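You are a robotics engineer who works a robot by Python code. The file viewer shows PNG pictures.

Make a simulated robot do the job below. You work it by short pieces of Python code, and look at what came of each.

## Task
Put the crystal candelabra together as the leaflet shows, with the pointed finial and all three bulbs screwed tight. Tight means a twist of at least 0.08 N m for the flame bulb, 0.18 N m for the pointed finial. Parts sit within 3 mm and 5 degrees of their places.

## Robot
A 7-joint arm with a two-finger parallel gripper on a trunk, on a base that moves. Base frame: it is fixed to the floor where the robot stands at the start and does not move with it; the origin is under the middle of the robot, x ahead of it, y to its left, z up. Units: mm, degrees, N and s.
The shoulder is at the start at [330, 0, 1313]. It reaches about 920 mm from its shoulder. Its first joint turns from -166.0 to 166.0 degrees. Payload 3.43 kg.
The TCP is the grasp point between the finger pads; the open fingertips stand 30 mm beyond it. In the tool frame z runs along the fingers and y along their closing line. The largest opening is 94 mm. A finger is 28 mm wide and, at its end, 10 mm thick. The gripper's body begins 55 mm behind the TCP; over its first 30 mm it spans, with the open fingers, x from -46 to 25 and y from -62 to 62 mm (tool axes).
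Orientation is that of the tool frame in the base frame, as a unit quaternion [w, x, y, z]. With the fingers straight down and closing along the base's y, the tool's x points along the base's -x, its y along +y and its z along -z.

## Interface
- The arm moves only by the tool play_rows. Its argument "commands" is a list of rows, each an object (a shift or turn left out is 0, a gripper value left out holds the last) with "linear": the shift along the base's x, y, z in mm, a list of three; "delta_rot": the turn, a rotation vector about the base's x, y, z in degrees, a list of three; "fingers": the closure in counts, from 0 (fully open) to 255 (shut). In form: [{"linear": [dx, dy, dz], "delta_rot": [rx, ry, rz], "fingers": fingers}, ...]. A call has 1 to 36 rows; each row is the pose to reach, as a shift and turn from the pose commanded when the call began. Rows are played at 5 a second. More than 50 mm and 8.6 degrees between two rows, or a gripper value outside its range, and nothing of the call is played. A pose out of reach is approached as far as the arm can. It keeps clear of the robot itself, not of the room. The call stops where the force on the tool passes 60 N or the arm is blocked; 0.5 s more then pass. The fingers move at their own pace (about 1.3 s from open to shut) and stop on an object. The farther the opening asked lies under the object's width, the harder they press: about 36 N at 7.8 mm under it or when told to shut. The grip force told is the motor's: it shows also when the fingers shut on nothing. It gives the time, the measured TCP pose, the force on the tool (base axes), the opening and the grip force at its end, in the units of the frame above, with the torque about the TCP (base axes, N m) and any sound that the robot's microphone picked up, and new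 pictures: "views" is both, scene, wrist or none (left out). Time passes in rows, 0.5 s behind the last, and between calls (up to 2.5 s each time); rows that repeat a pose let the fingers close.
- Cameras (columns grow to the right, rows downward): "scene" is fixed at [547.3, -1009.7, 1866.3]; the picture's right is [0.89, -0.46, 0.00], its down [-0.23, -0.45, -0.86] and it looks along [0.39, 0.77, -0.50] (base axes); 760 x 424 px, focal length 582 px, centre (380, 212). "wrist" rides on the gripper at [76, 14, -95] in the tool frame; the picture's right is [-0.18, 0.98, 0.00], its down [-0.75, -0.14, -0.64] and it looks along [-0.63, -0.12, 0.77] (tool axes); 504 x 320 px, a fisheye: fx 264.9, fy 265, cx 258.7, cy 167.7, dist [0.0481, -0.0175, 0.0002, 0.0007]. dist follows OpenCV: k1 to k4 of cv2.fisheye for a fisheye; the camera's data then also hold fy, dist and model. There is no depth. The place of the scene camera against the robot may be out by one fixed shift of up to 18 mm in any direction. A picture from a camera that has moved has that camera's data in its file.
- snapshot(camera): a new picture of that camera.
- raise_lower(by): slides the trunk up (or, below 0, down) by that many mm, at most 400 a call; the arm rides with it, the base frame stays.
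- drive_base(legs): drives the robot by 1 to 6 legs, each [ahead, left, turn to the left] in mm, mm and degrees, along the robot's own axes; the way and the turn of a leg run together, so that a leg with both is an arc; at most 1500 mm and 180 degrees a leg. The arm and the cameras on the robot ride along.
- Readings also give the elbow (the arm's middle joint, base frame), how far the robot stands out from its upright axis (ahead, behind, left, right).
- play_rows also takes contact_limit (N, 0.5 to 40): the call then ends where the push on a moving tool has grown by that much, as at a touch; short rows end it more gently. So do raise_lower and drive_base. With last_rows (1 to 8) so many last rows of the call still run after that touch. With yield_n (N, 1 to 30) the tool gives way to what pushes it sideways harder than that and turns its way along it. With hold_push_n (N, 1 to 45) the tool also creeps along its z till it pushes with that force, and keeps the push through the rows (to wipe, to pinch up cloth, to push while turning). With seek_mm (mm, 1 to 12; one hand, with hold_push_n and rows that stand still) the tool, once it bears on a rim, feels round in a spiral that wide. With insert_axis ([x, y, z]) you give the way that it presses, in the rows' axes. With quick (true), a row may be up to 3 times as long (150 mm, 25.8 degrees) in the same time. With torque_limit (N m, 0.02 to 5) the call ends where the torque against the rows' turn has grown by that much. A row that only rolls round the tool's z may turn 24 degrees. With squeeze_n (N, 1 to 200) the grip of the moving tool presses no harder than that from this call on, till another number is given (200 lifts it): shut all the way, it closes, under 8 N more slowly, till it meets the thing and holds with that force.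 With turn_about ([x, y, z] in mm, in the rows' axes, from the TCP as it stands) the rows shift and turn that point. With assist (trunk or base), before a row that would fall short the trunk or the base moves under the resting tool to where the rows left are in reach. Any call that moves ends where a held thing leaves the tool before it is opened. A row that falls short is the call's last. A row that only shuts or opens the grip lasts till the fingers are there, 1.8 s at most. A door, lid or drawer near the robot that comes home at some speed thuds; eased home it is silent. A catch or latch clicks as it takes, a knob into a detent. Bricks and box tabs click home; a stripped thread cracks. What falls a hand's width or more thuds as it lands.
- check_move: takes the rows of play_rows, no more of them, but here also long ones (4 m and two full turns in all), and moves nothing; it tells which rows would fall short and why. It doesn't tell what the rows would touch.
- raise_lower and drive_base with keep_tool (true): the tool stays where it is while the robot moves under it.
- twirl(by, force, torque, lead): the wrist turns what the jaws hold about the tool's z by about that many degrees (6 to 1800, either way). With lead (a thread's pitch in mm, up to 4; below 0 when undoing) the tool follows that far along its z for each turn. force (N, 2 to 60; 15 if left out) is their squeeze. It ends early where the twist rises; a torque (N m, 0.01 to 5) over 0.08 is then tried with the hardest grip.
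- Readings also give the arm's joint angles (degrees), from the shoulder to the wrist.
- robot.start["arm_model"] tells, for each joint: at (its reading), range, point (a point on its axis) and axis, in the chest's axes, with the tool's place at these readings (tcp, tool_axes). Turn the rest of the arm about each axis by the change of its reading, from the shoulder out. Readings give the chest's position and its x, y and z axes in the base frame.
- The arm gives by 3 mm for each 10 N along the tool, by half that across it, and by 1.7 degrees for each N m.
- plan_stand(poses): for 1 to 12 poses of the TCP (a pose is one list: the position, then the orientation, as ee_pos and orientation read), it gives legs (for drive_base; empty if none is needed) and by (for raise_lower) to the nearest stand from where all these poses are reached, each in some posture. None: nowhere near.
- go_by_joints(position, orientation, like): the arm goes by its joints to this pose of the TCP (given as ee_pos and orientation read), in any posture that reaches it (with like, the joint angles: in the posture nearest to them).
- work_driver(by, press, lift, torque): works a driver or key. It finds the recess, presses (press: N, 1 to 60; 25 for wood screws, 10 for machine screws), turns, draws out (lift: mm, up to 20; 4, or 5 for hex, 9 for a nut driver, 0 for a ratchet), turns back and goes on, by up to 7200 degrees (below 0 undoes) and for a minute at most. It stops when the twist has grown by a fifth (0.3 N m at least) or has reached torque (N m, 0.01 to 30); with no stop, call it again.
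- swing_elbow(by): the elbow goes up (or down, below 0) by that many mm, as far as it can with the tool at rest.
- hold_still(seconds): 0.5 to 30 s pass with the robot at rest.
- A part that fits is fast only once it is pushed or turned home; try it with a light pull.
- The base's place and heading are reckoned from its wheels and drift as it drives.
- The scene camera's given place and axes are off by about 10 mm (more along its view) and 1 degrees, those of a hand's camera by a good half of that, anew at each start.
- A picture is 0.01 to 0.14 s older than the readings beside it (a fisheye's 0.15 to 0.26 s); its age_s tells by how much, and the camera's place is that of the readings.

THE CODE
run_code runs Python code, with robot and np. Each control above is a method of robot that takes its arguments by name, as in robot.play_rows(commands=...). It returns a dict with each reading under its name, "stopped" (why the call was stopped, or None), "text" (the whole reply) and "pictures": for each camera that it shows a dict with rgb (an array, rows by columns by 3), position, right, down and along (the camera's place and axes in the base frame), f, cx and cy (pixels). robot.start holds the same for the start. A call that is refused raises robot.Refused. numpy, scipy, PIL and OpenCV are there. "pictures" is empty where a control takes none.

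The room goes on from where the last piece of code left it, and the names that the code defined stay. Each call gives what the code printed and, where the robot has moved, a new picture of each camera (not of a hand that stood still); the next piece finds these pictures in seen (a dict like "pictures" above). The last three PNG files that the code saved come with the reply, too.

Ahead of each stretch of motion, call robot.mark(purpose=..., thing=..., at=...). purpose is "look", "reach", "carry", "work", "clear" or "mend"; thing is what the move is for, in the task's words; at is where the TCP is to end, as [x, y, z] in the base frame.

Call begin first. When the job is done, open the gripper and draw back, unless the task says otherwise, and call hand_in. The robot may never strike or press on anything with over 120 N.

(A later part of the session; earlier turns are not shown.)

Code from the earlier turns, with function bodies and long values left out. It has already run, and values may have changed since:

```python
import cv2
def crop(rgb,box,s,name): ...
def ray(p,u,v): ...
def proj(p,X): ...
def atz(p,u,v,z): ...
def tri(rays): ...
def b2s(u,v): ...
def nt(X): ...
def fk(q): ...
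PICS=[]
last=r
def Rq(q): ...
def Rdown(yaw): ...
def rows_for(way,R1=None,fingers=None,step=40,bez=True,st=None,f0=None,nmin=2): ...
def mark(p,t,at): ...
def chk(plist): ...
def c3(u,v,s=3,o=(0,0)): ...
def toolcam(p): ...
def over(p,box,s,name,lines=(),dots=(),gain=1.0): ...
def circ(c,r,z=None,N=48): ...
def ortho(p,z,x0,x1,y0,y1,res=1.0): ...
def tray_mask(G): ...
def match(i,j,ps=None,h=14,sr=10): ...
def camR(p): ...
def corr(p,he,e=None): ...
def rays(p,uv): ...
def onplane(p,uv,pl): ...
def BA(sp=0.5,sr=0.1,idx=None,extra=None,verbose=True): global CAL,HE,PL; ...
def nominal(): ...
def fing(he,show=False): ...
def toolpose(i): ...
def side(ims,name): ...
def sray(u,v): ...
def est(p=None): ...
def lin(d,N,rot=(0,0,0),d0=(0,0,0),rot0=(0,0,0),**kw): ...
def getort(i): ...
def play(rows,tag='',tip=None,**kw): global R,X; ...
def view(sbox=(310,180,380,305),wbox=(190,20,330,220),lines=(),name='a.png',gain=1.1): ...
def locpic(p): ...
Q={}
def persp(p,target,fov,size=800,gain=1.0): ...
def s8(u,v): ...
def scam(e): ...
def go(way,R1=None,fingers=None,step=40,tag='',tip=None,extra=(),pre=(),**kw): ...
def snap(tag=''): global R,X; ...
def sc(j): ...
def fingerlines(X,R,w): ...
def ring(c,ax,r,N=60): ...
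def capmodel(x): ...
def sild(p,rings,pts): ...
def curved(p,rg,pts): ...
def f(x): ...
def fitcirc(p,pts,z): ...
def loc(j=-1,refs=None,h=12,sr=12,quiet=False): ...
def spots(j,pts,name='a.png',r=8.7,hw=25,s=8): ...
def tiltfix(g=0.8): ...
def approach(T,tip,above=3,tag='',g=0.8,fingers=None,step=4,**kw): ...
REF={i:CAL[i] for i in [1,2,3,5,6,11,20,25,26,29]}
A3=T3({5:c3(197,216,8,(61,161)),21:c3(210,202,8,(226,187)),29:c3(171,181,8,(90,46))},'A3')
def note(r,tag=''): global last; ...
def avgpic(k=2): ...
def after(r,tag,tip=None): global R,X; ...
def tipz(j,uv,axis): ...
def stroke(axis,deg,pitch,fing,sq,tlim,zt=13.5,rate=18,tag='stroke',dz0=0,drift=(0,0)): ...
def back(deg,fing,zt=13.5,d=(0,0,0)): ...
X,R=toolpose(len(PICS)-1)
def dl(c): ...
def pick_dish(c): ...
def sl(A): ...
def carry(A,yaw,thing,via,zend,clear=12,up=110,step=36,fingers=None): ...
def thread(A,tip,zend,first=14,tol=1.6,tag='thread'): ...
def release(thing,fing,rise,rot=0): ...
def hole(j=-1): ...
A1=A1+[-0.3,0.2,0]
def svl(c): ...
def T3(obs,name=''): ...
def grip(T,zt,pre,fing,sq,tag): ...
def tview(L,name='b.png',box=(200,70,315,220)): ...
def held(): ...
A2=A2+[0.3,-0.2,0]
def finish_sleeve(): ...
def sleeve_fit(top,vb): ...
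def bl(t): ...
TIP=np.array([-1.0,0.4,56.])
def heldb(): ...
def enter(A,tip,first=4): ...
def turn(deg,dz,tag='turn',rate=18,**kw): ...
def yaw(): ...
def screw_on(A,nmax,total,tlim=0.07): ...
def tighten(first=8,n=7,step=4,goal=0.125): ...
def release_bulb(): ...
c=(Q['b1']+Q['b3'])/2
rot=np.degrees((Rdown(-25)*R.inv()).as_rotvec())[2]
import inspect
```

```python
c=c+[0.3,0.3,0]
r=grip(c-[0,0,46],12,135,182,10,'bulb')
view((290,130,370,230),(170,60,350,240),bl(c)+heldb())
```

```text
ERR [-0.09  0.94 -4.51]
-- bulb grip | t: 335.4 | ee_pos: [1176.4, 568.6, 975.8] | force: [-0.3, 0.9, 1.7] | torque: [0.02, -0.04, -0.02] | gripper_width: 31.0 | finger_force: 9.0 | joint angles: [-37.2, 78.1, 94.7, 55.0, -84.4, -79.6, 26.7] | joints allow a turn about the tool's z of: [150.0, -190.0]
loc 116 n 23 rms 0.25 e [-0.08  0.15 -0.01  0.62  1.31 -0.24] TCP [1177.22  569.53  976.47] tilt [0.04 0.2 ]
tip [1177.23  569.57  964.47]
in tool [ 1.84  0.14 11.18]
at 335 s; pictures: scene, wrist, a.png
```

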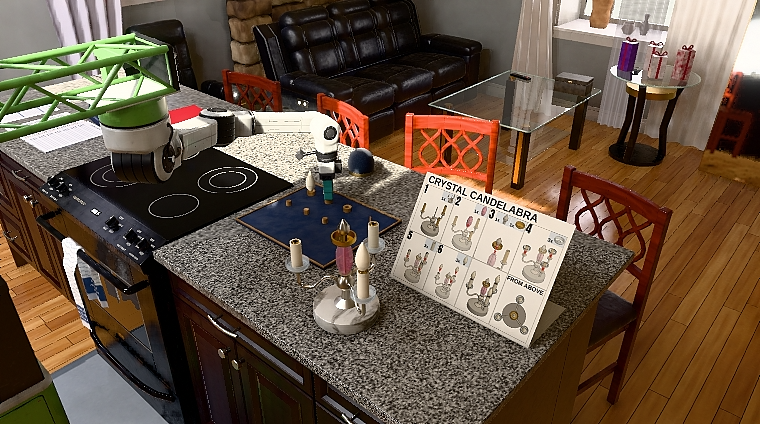

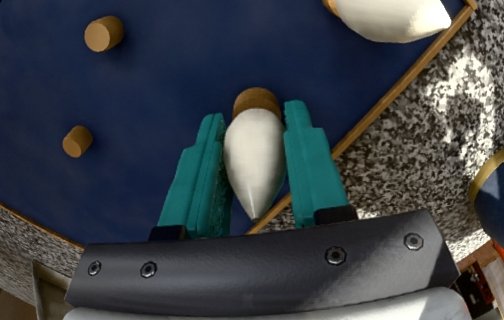

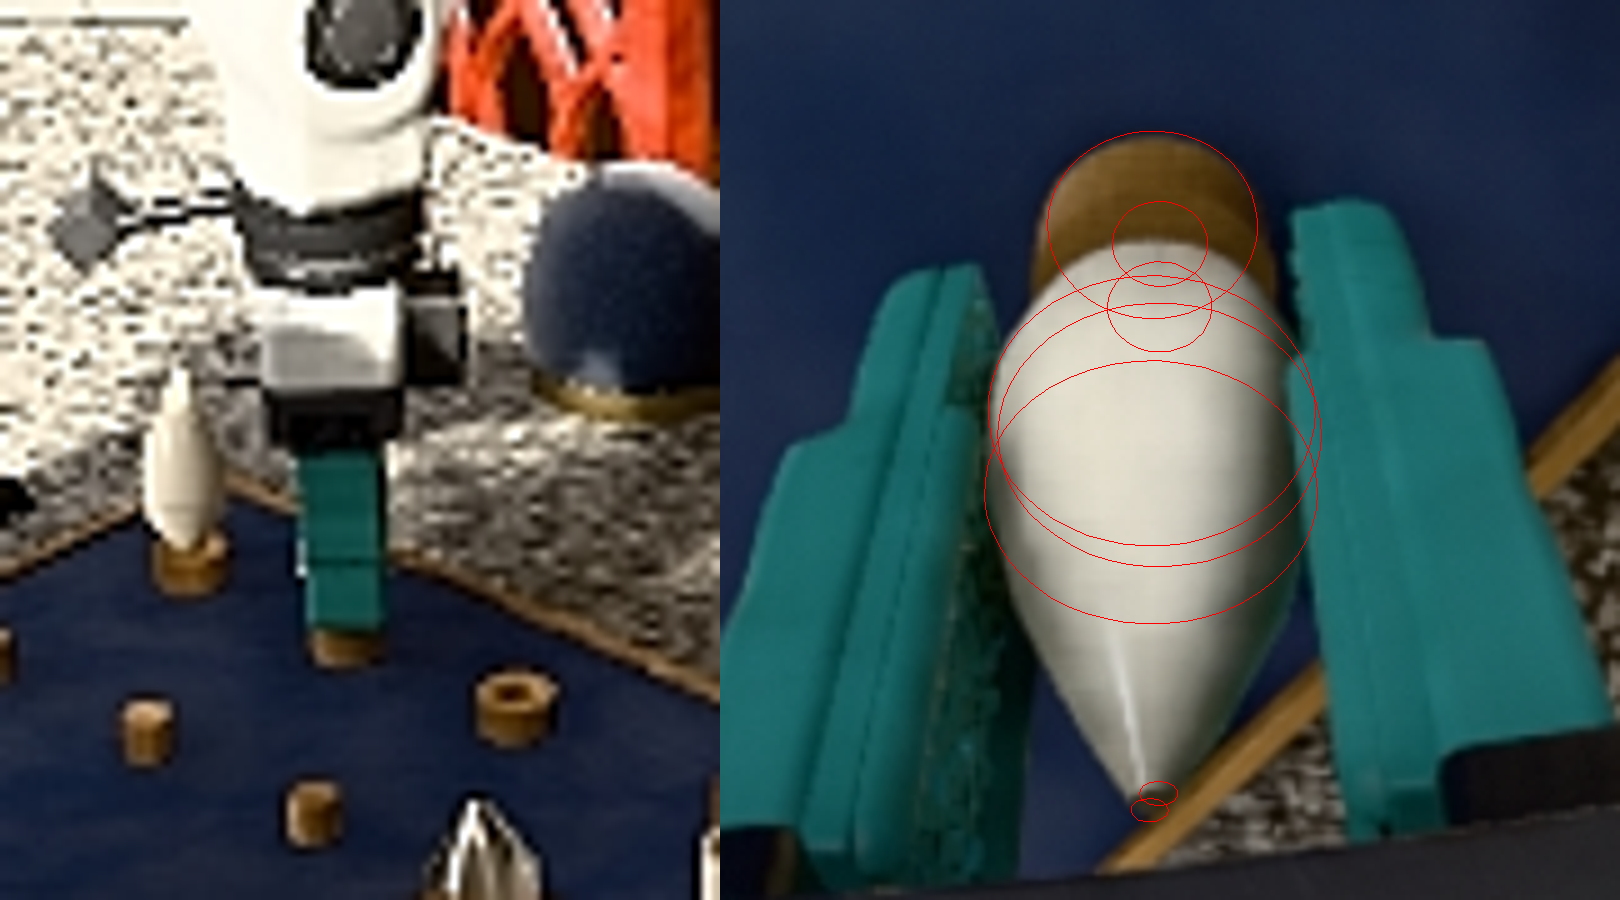

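```python
TIP=np.array([1.4,-0.2,53.8])
print(A1,A2,A3)
r=carry(A2,70,'flame bulb',[(1120,300,1230)],1158,fingers=190,up=130,clear=14)
view((335,150,415,290),(170,20,350,240),[circ(A2,13.4),circ(A2,13.4,1050)]+heldb())
```

```text
[ 902.98   99.26 1120.4 ] [1101.11   87.9  1120.12] [ 991.99  -78.1  1119.83]
-- flame bulb above | t: 341.2 | ee_pos: [1100.1, 89.3, 1188.7] | force: [0.9, -0.2, -0.8] | torque: [0.02, 0.02, -0.01] | gripper_width: 30.9 | finger_force: 9.5 | joint angles: [-2.1, 100.2, 88.8, 86.7, -100.8, -89.9, -133.8] | joints allow a turn about the tool's z of: [310.0, -40.0]
loc 117 n 1116 rms 0.14 e [ 0.13 -0.26 -0.12 -1.86 -0.62  0.43] TCP [1098.59   89.78 1188.1 ] tilt [ 0.67 -0.01]
tip [1098.92   88.39 1134.3 ]
target err [-2.81  0.49  0.18]
at 341 s; pictures: scene, wrist, a.png
```

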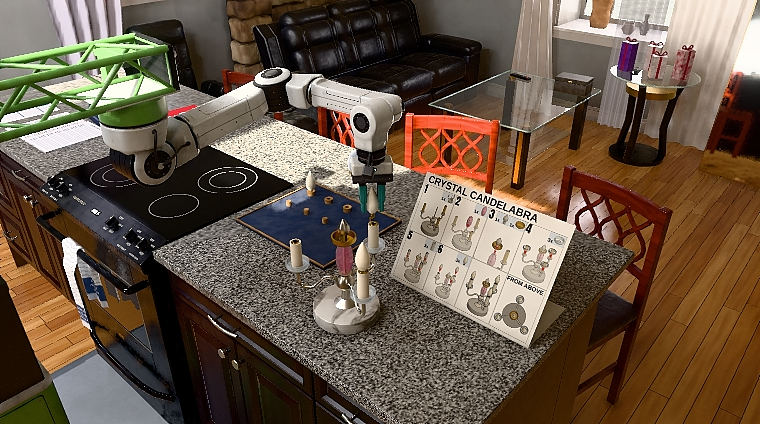

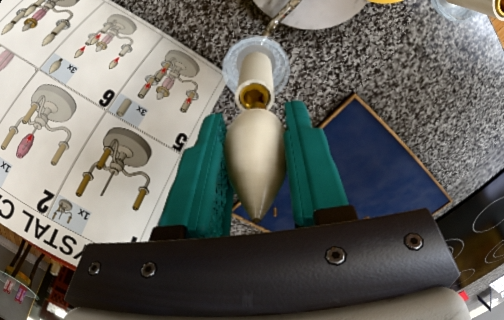

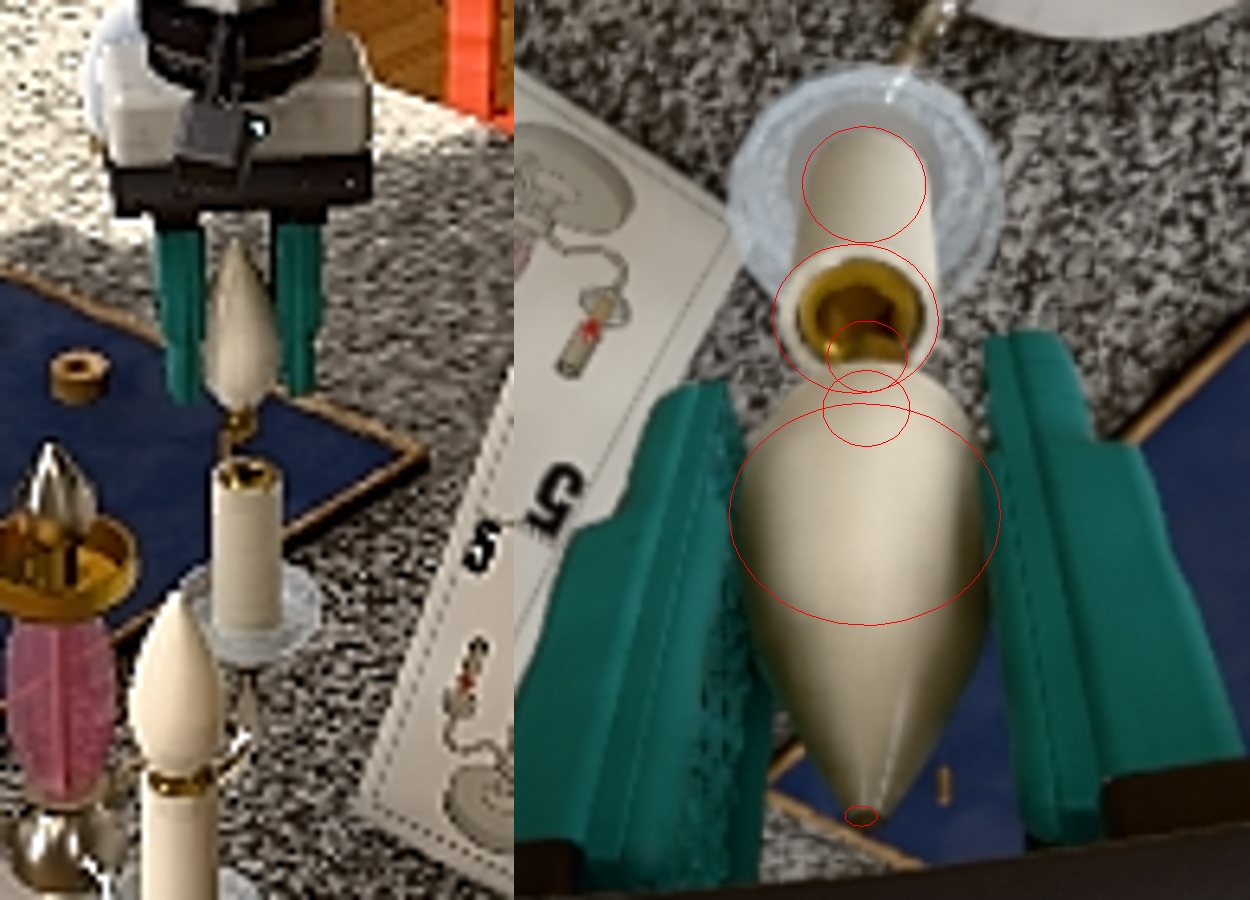

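```python
rt=R.apply([-0.18,0.98,0]);print(rt)
A2b=A2+0.5*rt*[1,1,0]
r=enter(A2b,TIP,5)
view((335,150,415,290),(170,20,350,240),[circ(A2b,13.4),circ(A2b,13.4,1050)]+heldb())
```

```text
[-0.86  0.51 -0.01]
-- bulb near | t: 342.3 | ee_pos: [1102.9, 89.6, 1175.6] | force: [0.3, 0.2, -0.3] | torque: [0.04, 0.0, 0.0] | gripper_width: 30.9 | finger_force: 9.5 | joint angles: [-1.6, 99.8, 90.4, 86.2, -100.7, -88.8, -133.3] | joints allow a turn about the tool's z of: [300.0, -40.0]
loc 118 n 1092 rms 0.13 e [ 0.2  -0.13 -0.15 -1.84 -0.4   0.1 ] TCP [1100.91   89.03 1176.87] tilt [0.3 0.3]
tip [1100.89   87.93 1123.06]
ERR [-0.21  0.23 -2.94] in tool [-0.12  0.29  2.94]
-- bulb in | t: 343.7 | ee_pos: [1102.5, 88.7, 1167.7] | force: [-0.9, -1.5, -1.0] | torque: [-0.03, 0.05, -0.01] | gripper_width: 31.4 | finger_force: 10.4 | joint angles: [-1.6, 99.0, 90.9, 86.3, -100.0, -88.3, -133.4] | joints allow a turn about the tool's z of: [300.0, -40.0]
loc 119 n 1091 rms 0.13 e [ 0.04 -0.28 -0.11 -1.5  -0.96  1.94] TCP [1101.39   89.29 1169.67] tilt [0.33 0.24]
tip [1101.39   88.14 1115.87]
-- bulb down | t: 344.1 | ee_pos: [1102.5, 88.8, 1167.7] | force: [-2.2, -2.6, 2.1] | torque: [-0.07, 0.09, 0.0] | gripper_width: 30.9 | finger_force: 9.6 | joint angles: [-1.6, 99.0, 90.8, 86.3, -100.0, -88.2, -133.4] | joints allow a turn about the tool's z of: [300.0, -40.0]
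loc 120 n 1092 rms 0.13 e [ 0.04 -0.2  -0.15 -1.49 -1.18  0.22] TCP [1101.23   89.12 1167.88] tilt [0.28 0.22]
tip [1101.19   87.95 1114.08]
at 344 s; pictures: scene, wrist, a.png
```

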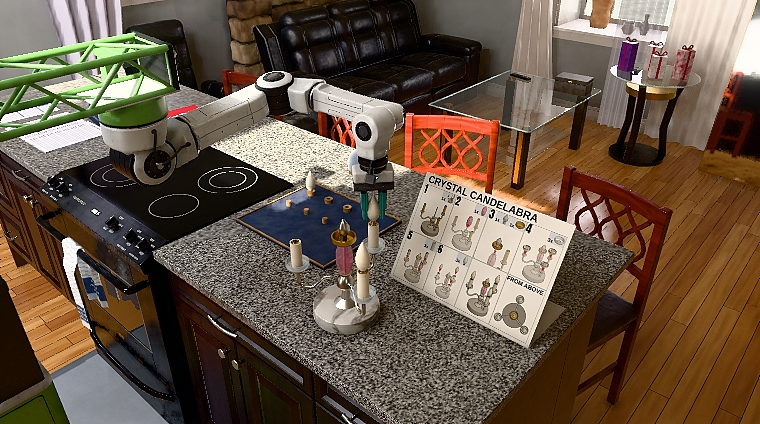

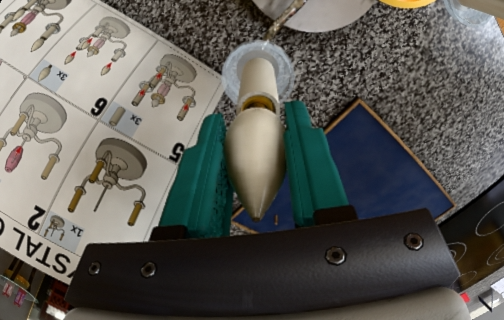

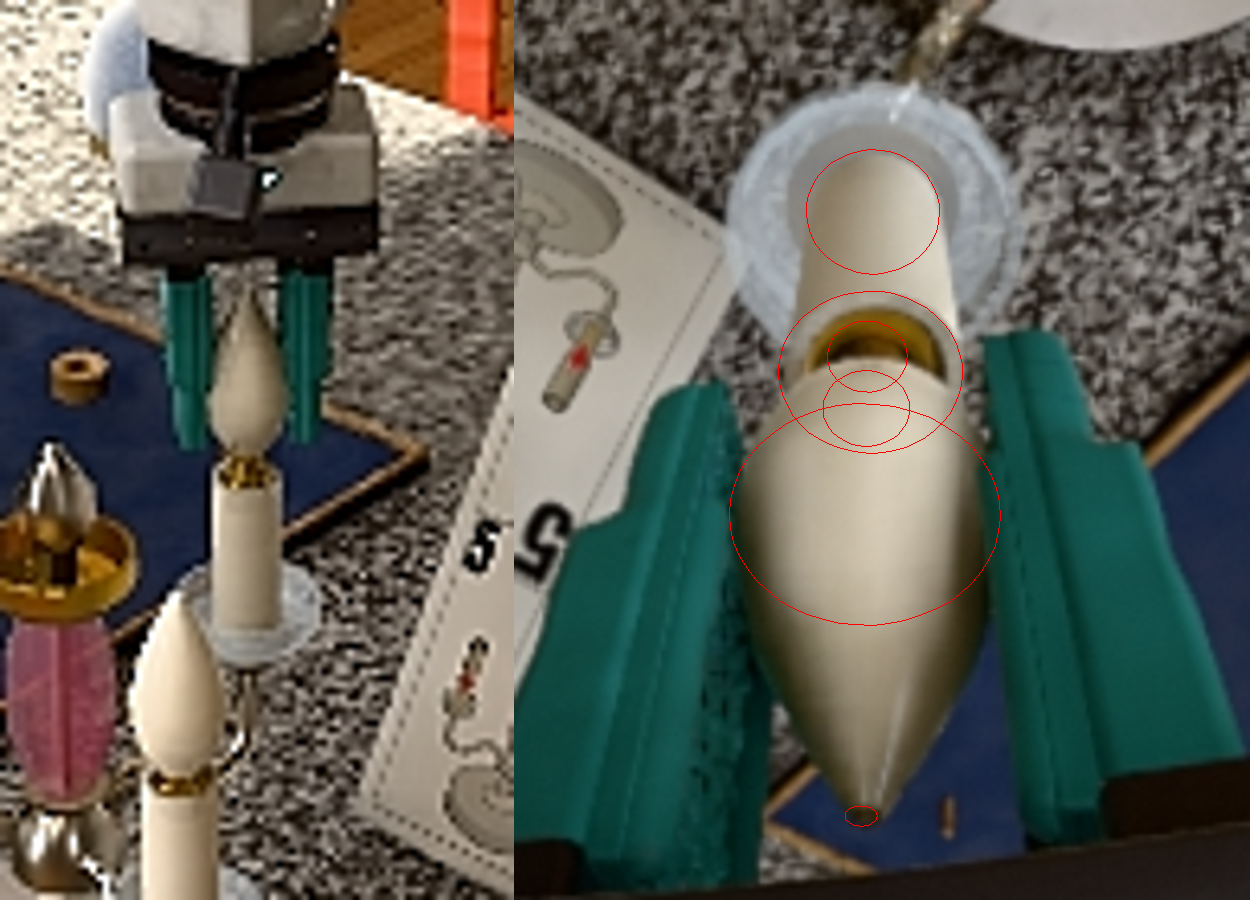

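```python
mark('work','flame bulb',A2b+[0,0,40])
r=turn(135,1.4)
if np.linalg.norm(r['force'][:2])<6 and abs(r['torque'][2])<0.06:
    r=turn(135,0.9 if r['force'][2]>1.5 else 1.3)
view((335,150,415,290),(170,20,350,240),[circ(A2b,13.4),circ(A2b,13.4,1050)]+heldb())
```

```text
-- turn | t: 346.2 | ee_pos: [1102.0, 87.0, 1167.2] | force: [-0.2, -0.7, 4.0] | torque: [-0.04, -0.04, 0.04] | gripper_width: 30.9 | finger_force: 9.5 | joint angles: [-1.1, 95.3, 86.6, 86.0, -96.1, -92.1, 0.6] | joints allow a turn about the tool's z of: [170.0, -170.0]
loc 121 n 483 rms 0.17 e [-0.11  0.03  1.07 -1.89 -1.03  0.15] TCP [1101.47   86.76 1166.5 ] tilt [ 0.13 -0.06]
tip [1100.8    87.87 1112.69]
-- turn | t: 348.4 | ee_pos: [1101.5, 88.3, 1165.4] | force: [1.0, -0.1, 4.4] | torque: [0.04, -0.01, 0.02] | gripper_width: 30.9 | finger_force: 9.2 | joint angles: [-1.2, 93.4, 83.9, 86.5, -93.9, -94.6, 135.2] | joints allow a turn about the tool's z of: [30.0, -310.0]
loc 122 n 1233 rms 0.16 e [ 0.26 -0.09 -0.03 -0.6  -0.59  0.2 ] TCP [1099.3    88.14 1165.48] tilt [0.32 0.2 ]
tip [1100.99   88.03 1111.69]
at 348 s; pictures: scene, wrist, a.png
```

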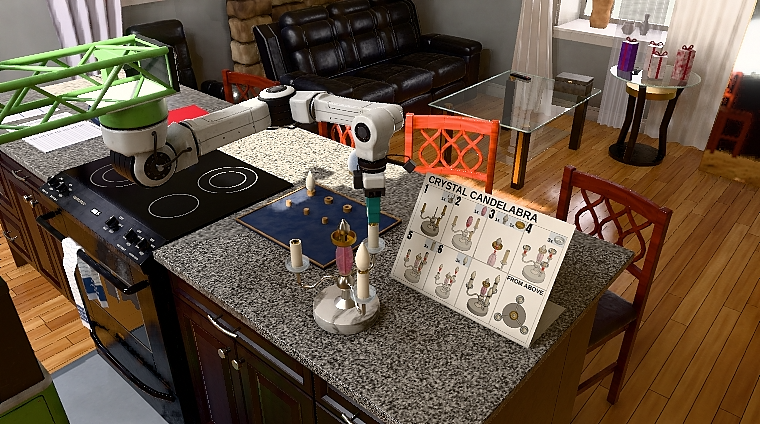

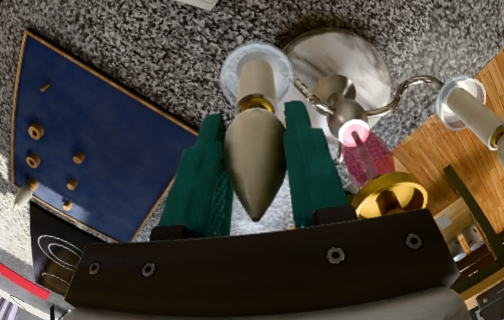

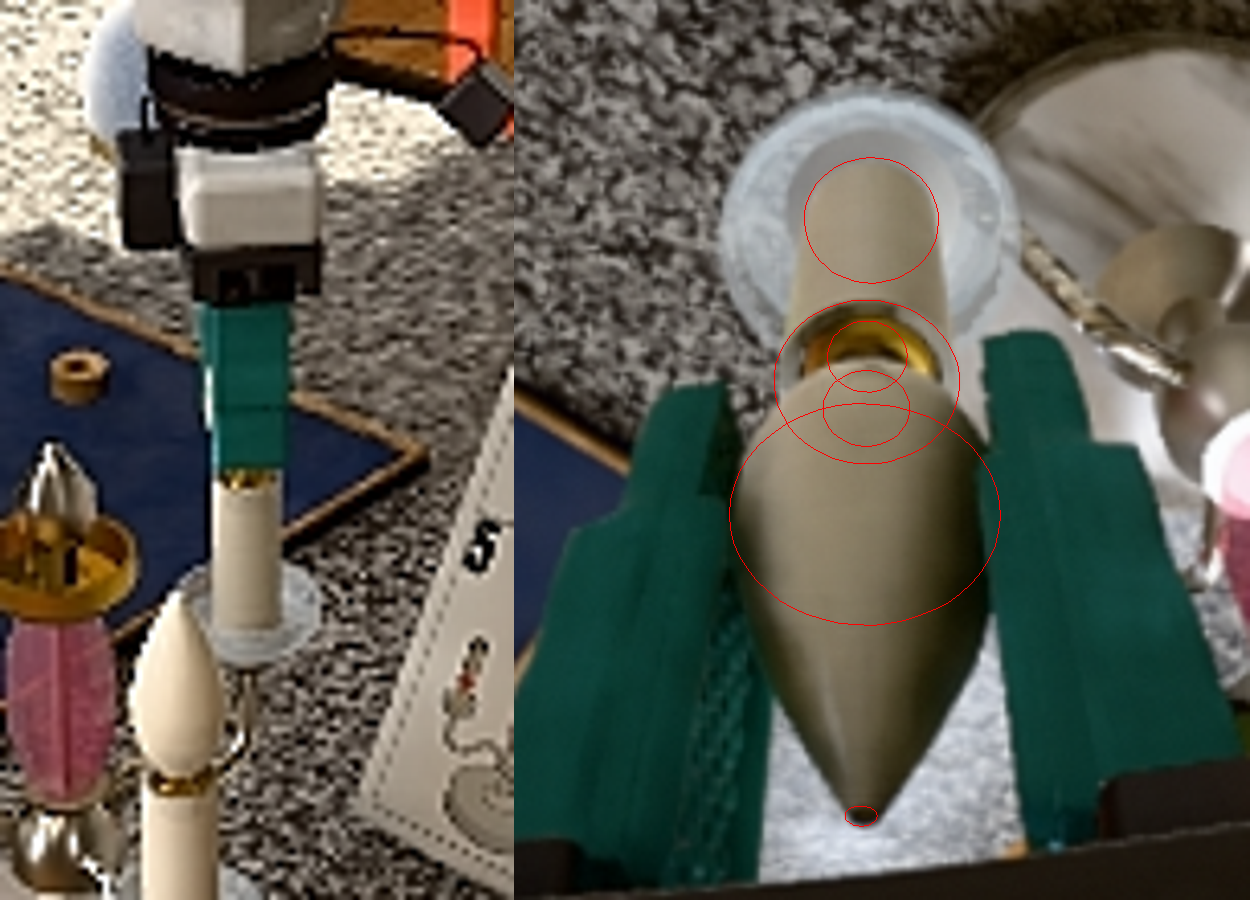

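```python
A2c=np.array([1100.95,87.95,1120.12])
r,total=screw_on(A2c,2,270)
view((335,150,415,290),(170,20,350,240),[circ(A2c,13.4),circ(A2c,13.4,1050)]+heldb())
```

```text
-- wind back | t: 352.3 | ee_pos: [1099.4, 86.7, 1162.9] | force: [-0.7, 0.0, 0.6] | torque: [0.01, 0.02, 0.01] | gripper_width: 42.0 | finger_force: 0.1 | joint angles: [-1.4, 100.0, 91.7, 86.8, -101.0, -87.4, -134.2] | joints allow a turn about the tool's z of: [310.0, -40.0]
loc 123 n 1099 rms 0.13 e [-0.1  -0.06 -1.85 -2.95  2.27 -0.36] TCP [1098.62   87.42 1164.15] tilt [0.06 0.03]
tip [1098.64   87.43 1152.15]
-- stroke | t: 357.5 | ee_pos: [1102.7, 88.4, 1162.4] | force: [3.6, 1.0, 0.7] | torque: [-0.1, 0.02, 0.0] | gripper_width: 31.3 | finger_force: 9.7 | joint angles: [-1.1, 93.2, 84.0, 86.4, -93.5, -94.4, 135.5] | joints allow a turn about the tool's z of: [30.0, -310.0]
loc 124 n 1345 rms 0.18 e [ 0.33 -0.04  6.26  2.46  6.24  1.49] TCP [1101.08   88.14 1162.44] tilt [0.44 0.29]
tip [1101.17   88.2  1150.44]
TOTAL 539.7
-- wind back | t: 361.0 | ee_pos: [1101.0, 88.2, 1162.1] | force: [-0.5, 0.0, 0.0] | torque: [0.01, 0.01, -0.01] | gripper_width: 41.3 | finger_force: 0.2 | joint angles: [-1.2, 99.7, 92.0, 86.3, -100.8, -87.4, -133.9] | joints allow a turn about the tool's z of: [310.0, -40.0]
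loc 125 n 1097 rms 0.12 e [-0.06 -0.4  -2.91 -4.39  2.52 -0.76] TCP [1100.24   88.24 1161.88] tilt [0.3  0.26]
tip [1100.3    88.29 1149.88]
-- stroke | t: 366.1 | ee_pos: [1102.1, 89.0, 1161.3] | force: [2.8, 1.3, 3.1] | torque: [0.13, -0.02, 0.04] | gripper_width: 31.5 | finger_force: 6.8 | joint angles: [-1.2, 92.8, 83.7, 86.4, -93.2, -94.6, 135.5] | joints allow a turn about the tool's z of: [30.0, -310.0]
loc 126 n 1290 rms 0.18 e [ 0.5  -0.09  4.35  1.63  3.68  0.1 ] TCP [1100.53   88.15 1160.56] tilt [0.43 0.42]
tip [1100.62   88.24 1148.56]
TOTAL 809.1
at 366 s; pictures: scene, wrist, a.png
```

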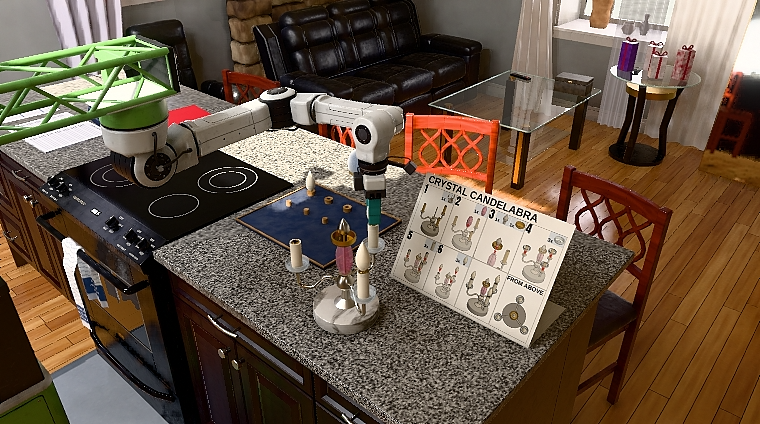

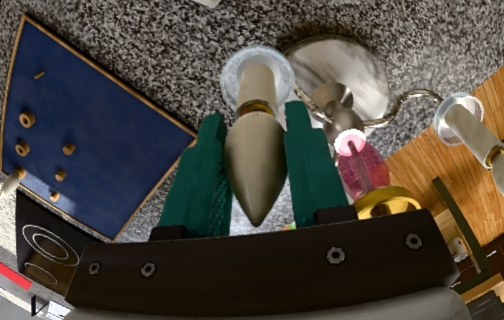

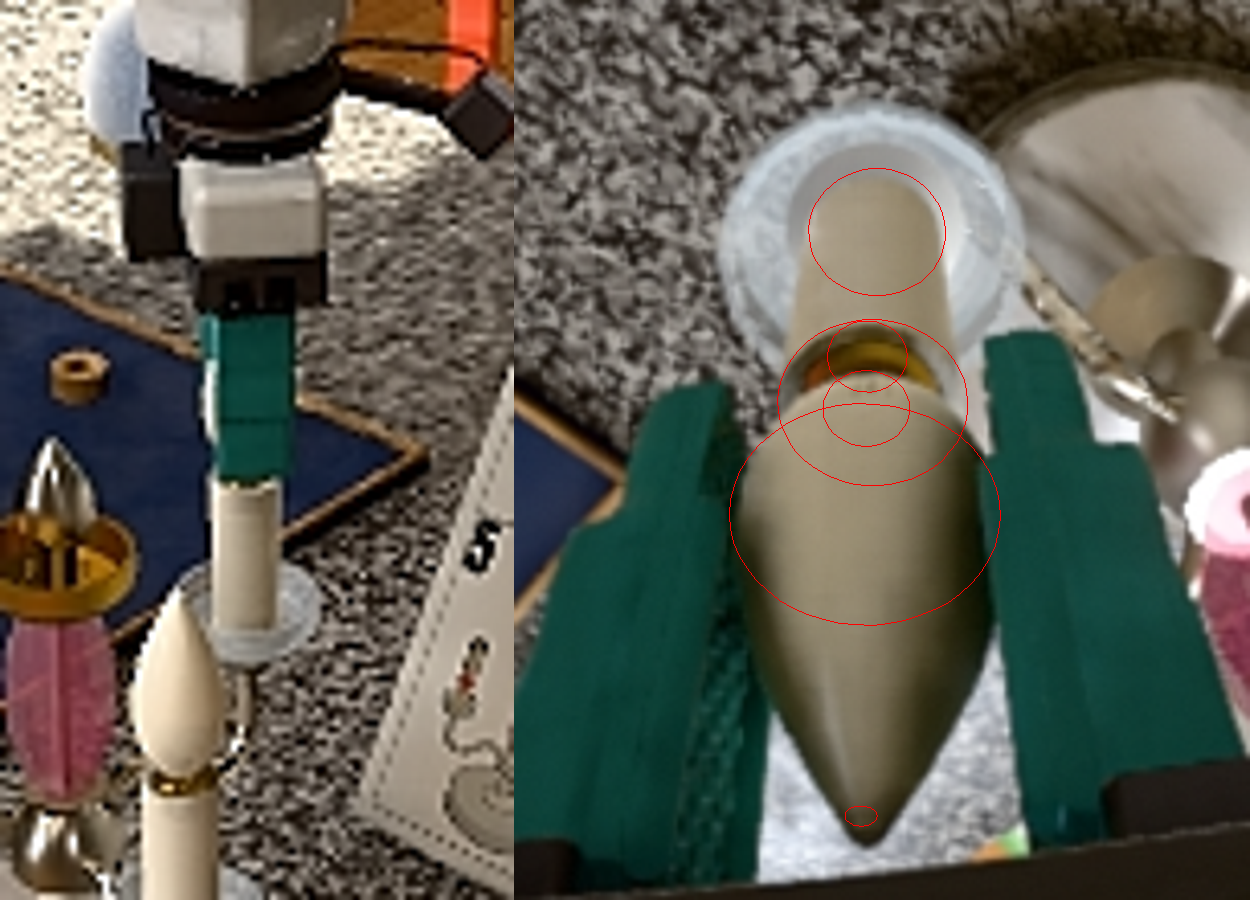

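```python
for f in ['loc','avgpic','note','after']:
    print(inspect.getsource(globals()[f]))
s=robot.snapshot(camera='wrist');print(s['text'][:900])
print(yaw(), last['orientation'])
from PIL import Image
ims=[PICS[k]['scene']['rgb'][200:345,275:395] for k in (116,122,126)]
Image.fromarray(np.hstack(ims)).resize((360*5,145*5),Image.LANCZOS).save('b.png')
```

```text
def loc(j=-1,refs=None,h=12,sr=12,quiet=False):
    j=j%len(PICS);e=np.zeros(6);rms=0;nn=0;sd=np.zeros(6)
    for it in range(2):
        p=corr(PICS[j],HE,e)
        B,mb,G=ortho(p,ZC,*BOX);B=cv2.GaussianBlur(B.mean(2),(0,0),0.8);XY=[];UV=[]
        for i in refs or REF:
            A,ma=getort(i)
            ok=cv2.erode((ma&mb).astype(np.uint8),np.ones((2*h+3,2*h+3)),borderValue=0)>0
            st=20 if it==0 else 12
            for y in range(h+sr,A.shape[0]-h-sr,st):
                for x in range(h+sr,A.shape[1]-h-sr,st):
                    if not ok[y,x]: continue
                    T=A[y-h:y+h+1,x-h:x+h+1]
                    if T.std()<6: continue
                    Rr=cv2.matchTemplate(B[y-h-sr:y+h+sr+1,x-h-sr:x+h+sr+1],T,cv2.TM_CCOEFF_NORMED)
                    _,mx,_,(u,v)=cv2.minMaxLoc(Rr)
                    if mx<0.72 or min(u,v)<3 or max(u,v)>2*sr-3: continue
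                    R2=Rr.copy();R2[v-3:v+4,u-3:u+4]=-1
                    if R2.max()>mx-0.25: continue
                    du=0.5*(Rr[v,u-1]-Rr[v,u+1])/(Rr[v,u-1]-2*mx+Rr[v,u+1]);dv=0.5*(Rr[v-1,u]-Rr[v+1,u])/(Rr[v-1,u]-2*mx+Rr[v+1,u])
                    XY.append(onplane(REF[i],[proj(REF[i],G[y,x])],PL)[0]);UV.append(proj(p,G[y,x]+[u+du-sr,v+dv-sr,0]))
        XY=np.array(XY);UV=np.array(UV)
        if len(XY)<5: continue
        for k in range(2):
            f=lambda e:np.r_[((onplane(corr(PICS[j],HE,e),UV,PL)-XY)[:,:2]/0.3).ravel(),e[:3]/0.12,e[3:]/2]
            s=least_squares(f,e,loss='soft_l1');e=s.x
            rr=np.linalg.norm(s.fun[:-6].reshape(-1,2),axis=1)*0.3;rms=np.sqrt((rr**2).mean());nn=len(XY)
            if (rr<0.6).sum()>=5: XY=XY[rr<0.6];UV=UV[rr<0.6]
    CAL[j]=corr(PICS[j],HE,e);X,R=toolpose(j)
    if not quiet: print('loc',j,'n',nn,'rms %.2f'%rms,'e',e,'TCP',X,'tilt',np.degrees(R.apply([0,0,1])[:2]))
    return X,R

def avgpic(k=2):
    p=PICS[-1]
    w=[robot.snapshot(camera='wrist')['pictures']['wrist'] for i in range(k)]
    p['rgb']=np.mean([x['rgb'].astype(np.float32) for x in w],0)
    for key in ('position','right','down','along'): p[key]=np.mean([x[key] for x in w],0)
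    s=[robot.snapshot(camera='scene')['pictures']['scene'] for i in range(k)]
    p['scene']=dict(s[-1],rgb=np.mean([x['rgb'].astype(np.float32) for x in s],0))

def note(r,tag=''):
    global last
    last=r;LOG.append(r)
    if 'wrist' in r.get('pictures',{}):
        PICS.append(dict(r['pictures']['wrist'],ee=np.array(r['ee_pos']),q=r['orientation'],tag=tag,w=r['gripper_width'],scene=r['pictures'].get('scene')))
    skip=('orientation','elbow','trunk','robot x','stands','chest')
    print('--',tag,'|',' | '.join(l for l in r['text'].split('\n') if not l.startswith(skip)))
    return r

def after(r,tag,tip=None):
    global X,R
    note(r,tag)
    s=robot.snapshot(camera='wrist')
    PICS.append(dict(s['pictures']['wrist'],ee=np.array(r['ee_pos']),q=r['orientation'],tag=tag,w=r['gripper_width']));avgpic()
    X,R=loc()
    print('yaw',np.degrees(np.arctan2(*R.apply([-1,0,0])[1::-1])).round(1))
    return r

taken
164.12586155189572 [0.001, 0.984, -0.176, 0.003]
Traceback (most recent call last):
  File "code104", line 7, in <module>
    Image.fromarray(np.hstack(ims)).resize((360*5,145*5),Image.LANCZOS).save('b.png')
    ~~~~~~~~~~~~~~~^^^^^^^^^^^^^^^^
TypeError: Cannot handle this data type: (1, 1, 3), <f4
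at 366 s; pictures: none, as the robot has not moved
```

```python
ims=[PICS[k]['scene']['rgb'][200:345,275:395].astype(np.uint8) for k in (116,122,126)]
Image.fromarray(np.hstack(ims)).resize((360*5,145*5),Image.LANCZOS).save('b.png')
def shift(k0,k1,box):
    a=PICS[k0]['scene']['rgb'].mean(2).astype(np.float32);b=PICS[k1]['scene']['rgb'].mean(2).astype(np.float32)
    x0,y0,x1,y1=box;Rr=cv2.matchTemplate(b[y0-4:y1+4,x0-4:x1+4],a[y0:y1,x0:x1],cv2.TM_CCOEFF_NORMED);_,mx,_,(u,v)=cv2.minMaxLoc(Rr)
    du=0.5*(Rr[v,u-1]-Rr[v,u+1])/(Rr[v,u-1]-2*mx+Rr[v,u+1]);dv=0.5*(Rr[v-1,u]-Rr[v+1,u])/(Rr[v-1,u]-2*mx+Rr[v+1,u]);return np.round([u+du-4,v+dv-4,mx],2)
for k in (120,122,123,124,125,126):
    print(k,shift(116,k,(288,238,304,268)),shift(116,k,(355,250,371,298)),shift(116,k,(333,228,353,272)),shift(116,k,(314,300,356,334)))
```

```text
120 [0.02 0.   0.98] [0.05 0.   0.97] [-0.03 -0.05  0.93] [ 0.04 -0.01  1.  ]
122 [ 0.02 -0.01  0.98] [0.05 0.01 0.97] [-0.03 -0.03  0.98] [ 0.04 -0.01  1.  ]
123 [-0.03  0.03  0.95] [ 0.1  -0.03  0.95] [-0.06 -0.04  0.94] [ 0.03 -0.04  0.99]
124 [-0.04  0.05  0.94] [ 0.11 -0.02  0.95] [-0.07 -0.03  0.94] [ 0.03 -0.04  0.99]
125 [-0.03  0.05  0.94] [ 0.1  -0.02  0.95] [-0.06 -0.04  0.94] [ 0.03 -0.04  0.99]
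126 [-0.02  0.02  0.95] [ 0.1  -0.02  0.96] [-0.06 -0.03  0.95] [ 0.03 -0.04  0.99]
at 366 s; pictures: b.png
```

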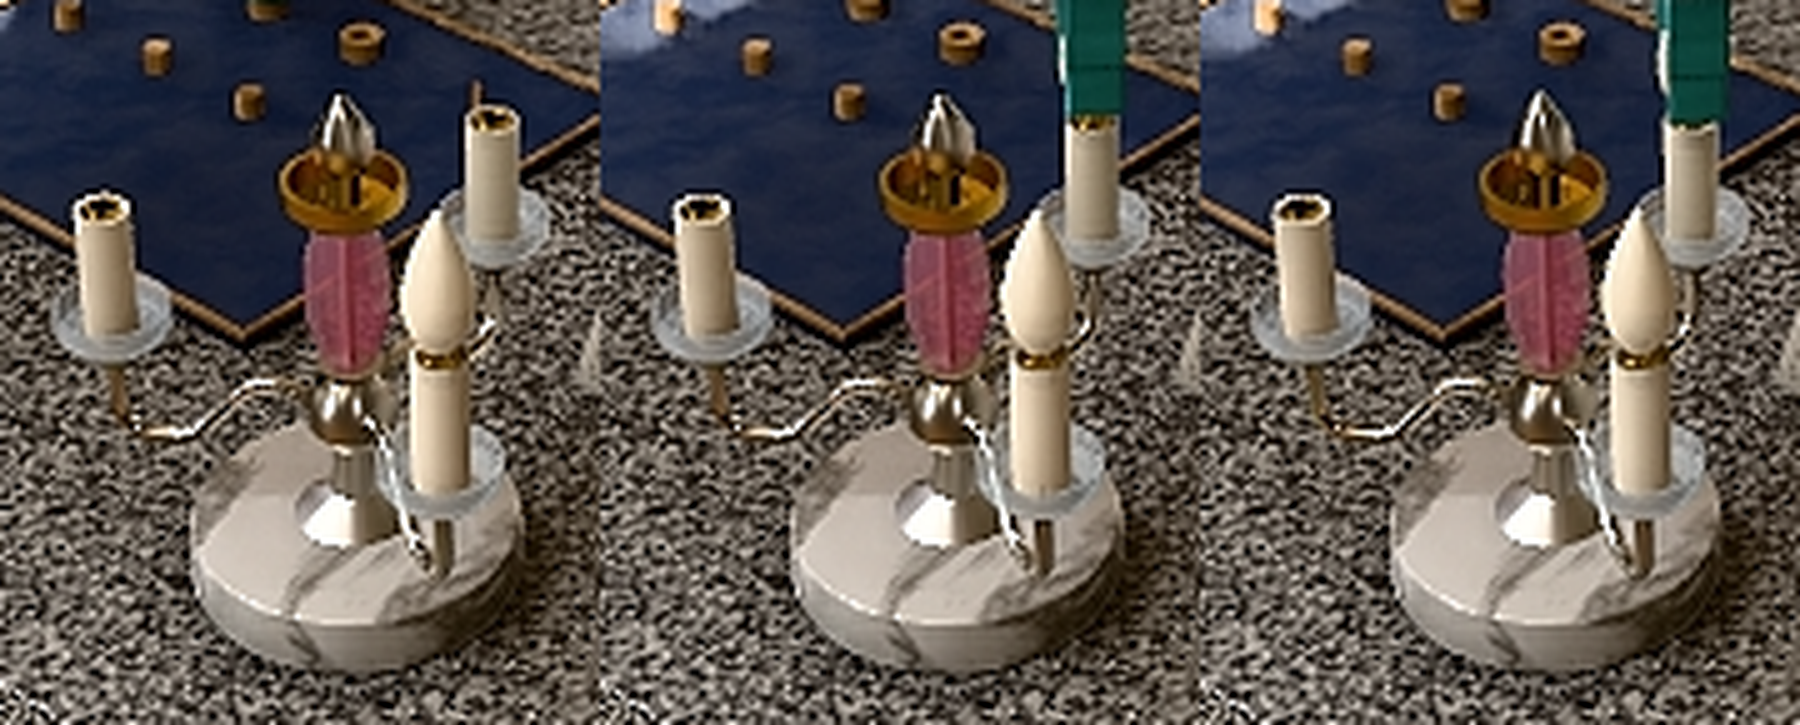

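```python
A2c=np.array([1101.3,88.2,1120.12])
r,total=screw_on(A2c,2,total)
view((335,150,415,290),(170,20,350,240),[circ(A2c,13.4),circ(A2c,13.4,1050)]+heldb())
```

```text
-- wind back | t: 370.0 | ee_pos: [1101.9, 86.3, 1159.5] | force: [0.3, -0.3, -0.2] | torque: [-0.02, 0.01, -0.02] | gripper_width: 41.3 | finger_force: 0.1 | joint angles: [-1.4, 98.7, 91.1, 86.4, -99.9, -87.9, -133.9] | joints allow a turn about the tool's z of: [300.0, -40.0]
loc 127 n 1071 rms 0.13 e [-0.05 -0.13 -0.01 -2.36 -0.44  0.2 ] TCP [1100.82   87.8  1160.24] tilt [0.08 0.06]
tip [1100.83   87.81 1148.24]
-- stroke | t: 375.4 | ee_pos: [1101.6, 88.6, 1157.5] | force: [6.4, 1.0, -0.3] | torque: [-0.04, -0.02, -0.07] | gripper_width: 31.1 | finger_force: 10.2 | joint angles: [-1.3, 93.8, 85.0, 86.9, -93.9, -93.4, 122.3] | joints allow a turn about the tool's z of: [50.0, -290.0] | stopped in row 19: the torque grew by the amount asked; the commanded pose is now the measured one
loc 128 n 1522 rms 0.20 e [ 0.26 -0.06 -0.3  -1.73 -1.92  0.79] TCP [1100.16   88.49 1158.41] tilt [0.75 0.36]
tip [1100.31   88.57 1146.41]
TOTAL 1065.3
at 375 s; pictures: scene, wrist, a.png
```

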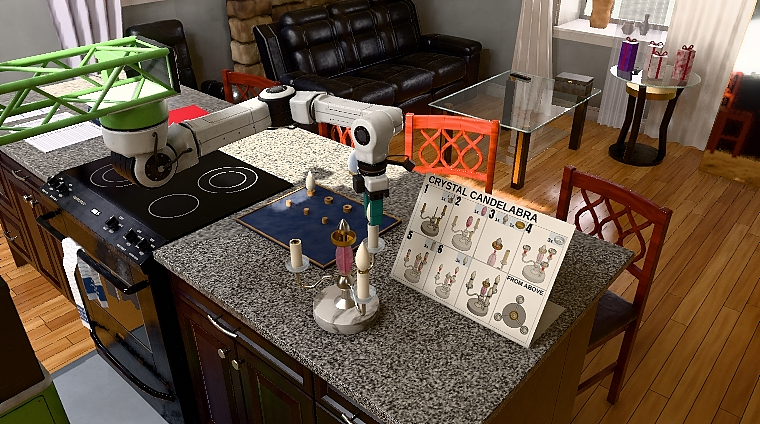

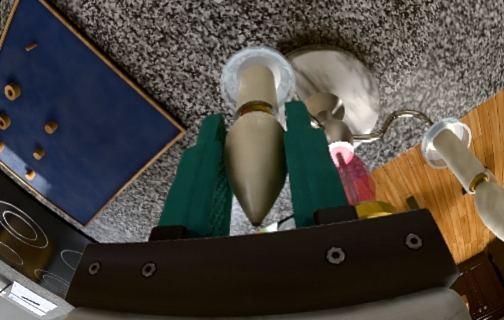

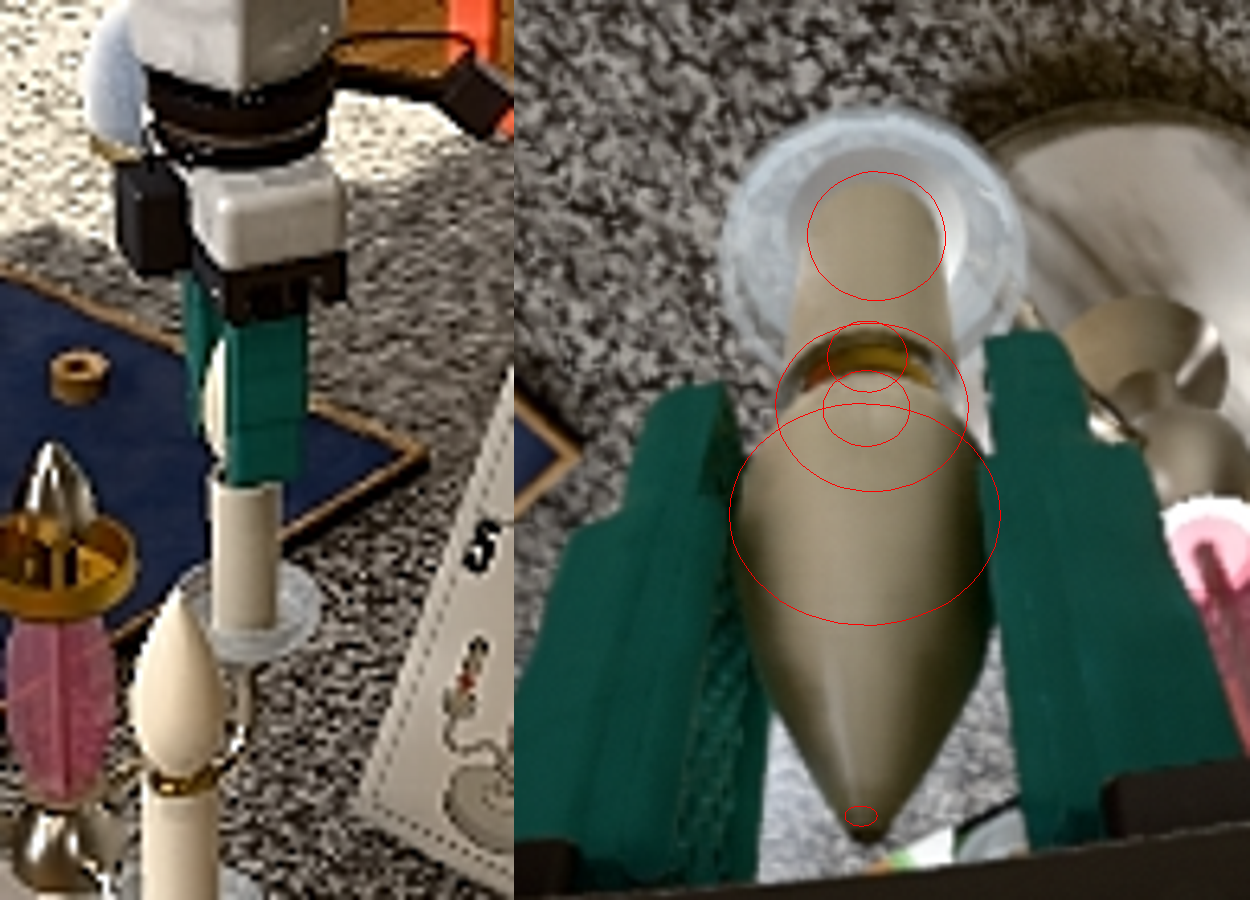

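```python
T=tighten()
view((335,150,415,290),(170,20,350,240),[circ(A2c,13.4),circ(A2c,13.4,1050)])
```

```text
-- firm | t: 376.7 | ee_pos: [1101.7, 88.6, 1157.5] | force: [0.7, 0.0, -1.3] | torque: [-0.1, -0.05, 0.06] | gripper_width: 31.2 | finger_force: 13.6 | joint angles: [-1.3, 93.3, 84.4, 86.7, -93.6, -93.9, 129.9] | joints allow a turn about the tool's z of: [40.0, -300.0]
-- tighten | t: 377.2 | ee_pos: [1101.7, 88.6, 1157.4] | force: [1.6, 0.4, -1.8] | torque: [-0.02, 0.03, 0.14] | gripper_width: 31.2 | finger_force: 13.9 | joint angles: [-1.3, 93.1, 84.2, 86.8, -93.3, -94.1, 133.6] | joints allow a turn about the tool's z of: [40.0, -310.0]
-- tighten | t: 378.0 | ee_pos: [1101.5, 88.6, 1157.9] | force: [1.3, -0.8, -1.6] | torque: [-0.02, -0.02, 0.21] | gripper_width: 31.1 | finger_force: 14.2 | joint angles: [-1.4, 93.0, 83.9, 87.0, -93.0, -94.2, 137.4] | joints allow a turn about the tool's z of: [30.0, -310.0]
TORQUES [0.06, 0.14, 0.21]
-- tight | t: 378.0 | ee_pos: [1101.5, 88.6, 1157.9] | force: [1.3, -0.8, -1.6] | torque: [-0.02, -0.02, 0.21] | gripper_width: 31.1 | finger_force: 14.2 | joint angles: [-1.4, 93.0, 83.9, 87.0, -93.0, -94.2, 137.4] | joints allow a turn about the tool's z of: [30.0, -310.0]
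loc 129 n 1276 rms 0.15 e [ 0.26 -0.09  0.03 -1.26 -0.5  -0.25] TCP [1099.81   88.46 1158.94] tilt [0.96 0.19]
yaw 157.6
at 378 s; pictures: scene, wrist, a.png
```

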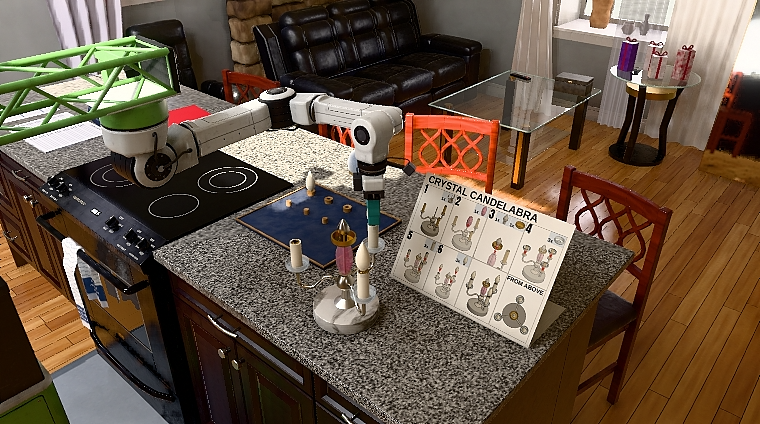

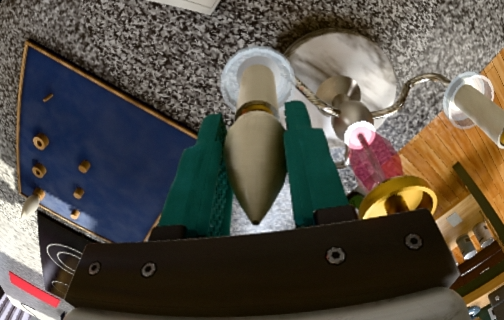

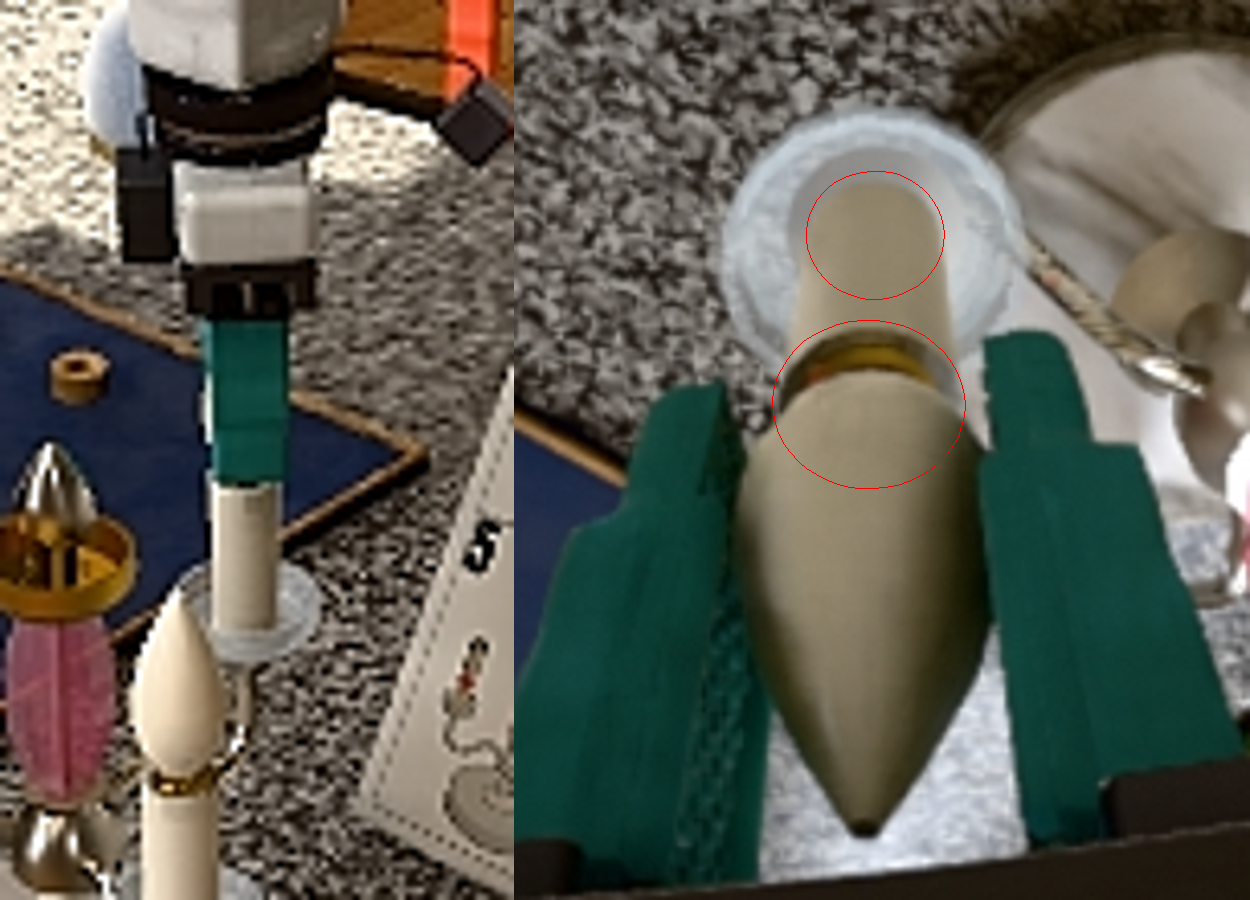

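```python
r=release_bulb()
c=Q['b1'].copy();print(c,yaw())
rot=(Rdown(-25)*R.inv()).as_rotvec(degrees=True);print(rot);assert rot[2]>0
assert np.linalg.norm(r['force'])<4 and X[2]>1235
mark('reach','flame bulb',c-[0,0,33])
r=go([X+[5,70,4],c+[-15,-200,200],c+[0,0,105],c+[0,0,45]],Rdown(-25),fingers=95,step=42,tag='bulb3 above')
view((275,100,395,340),(150,20,370,260),bl(c))
```

```text
-- bulb clear | t: 381.0 | ee_pos: [1102.6, 87.0, 1240.2] | force: [0.5, -0.5, 0.7] | torque: [-0.02, 0.02, 0.03] | gripper_width: 59.1 | finger_force: 0.1 | joint angles: [-0.5, 100.7, 80.3, 82.9, -100.0, -99.1, 101.7] | joints allow a turn about the tool's z of: [70.0, -270.0]
loc 130 n 2175 rms 0.16 e [ 0.33  0.08 -0.09 -1.72 -0.66  1.76] TCP [1100.08   86.74 1242.53] tilt [0.6  0.45]
[1143.94  649.24 1011.79] -165.2045866900926
[ -0.93  -0.28 140.2 ]
-- bulb3 above | t: 386.7 | ee_pos: [1144.9, 651.2, 1056.6] | force: [0.5, 0.9, 0.0] | torque: [0.0, -0.01, -0.02] | gripper_width: 59.1 | finger_force: 0.1 | joint angles: [-44.4, 80.6, 82.8, 54.7, -79.5, -90.5, 36.2] | joints allow a turn about the tool's z of: [140.0, -200.0]
loc 131 n 0 rms 0.00 e [0. 0. 0. 0. 0. 0.] TCP [1145.51  650.07 1057.42] tilt [0.45 0.51]
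target err [1.57 0.84 0.63]
at 387 s; pictures: scene, wrist, a.png
```

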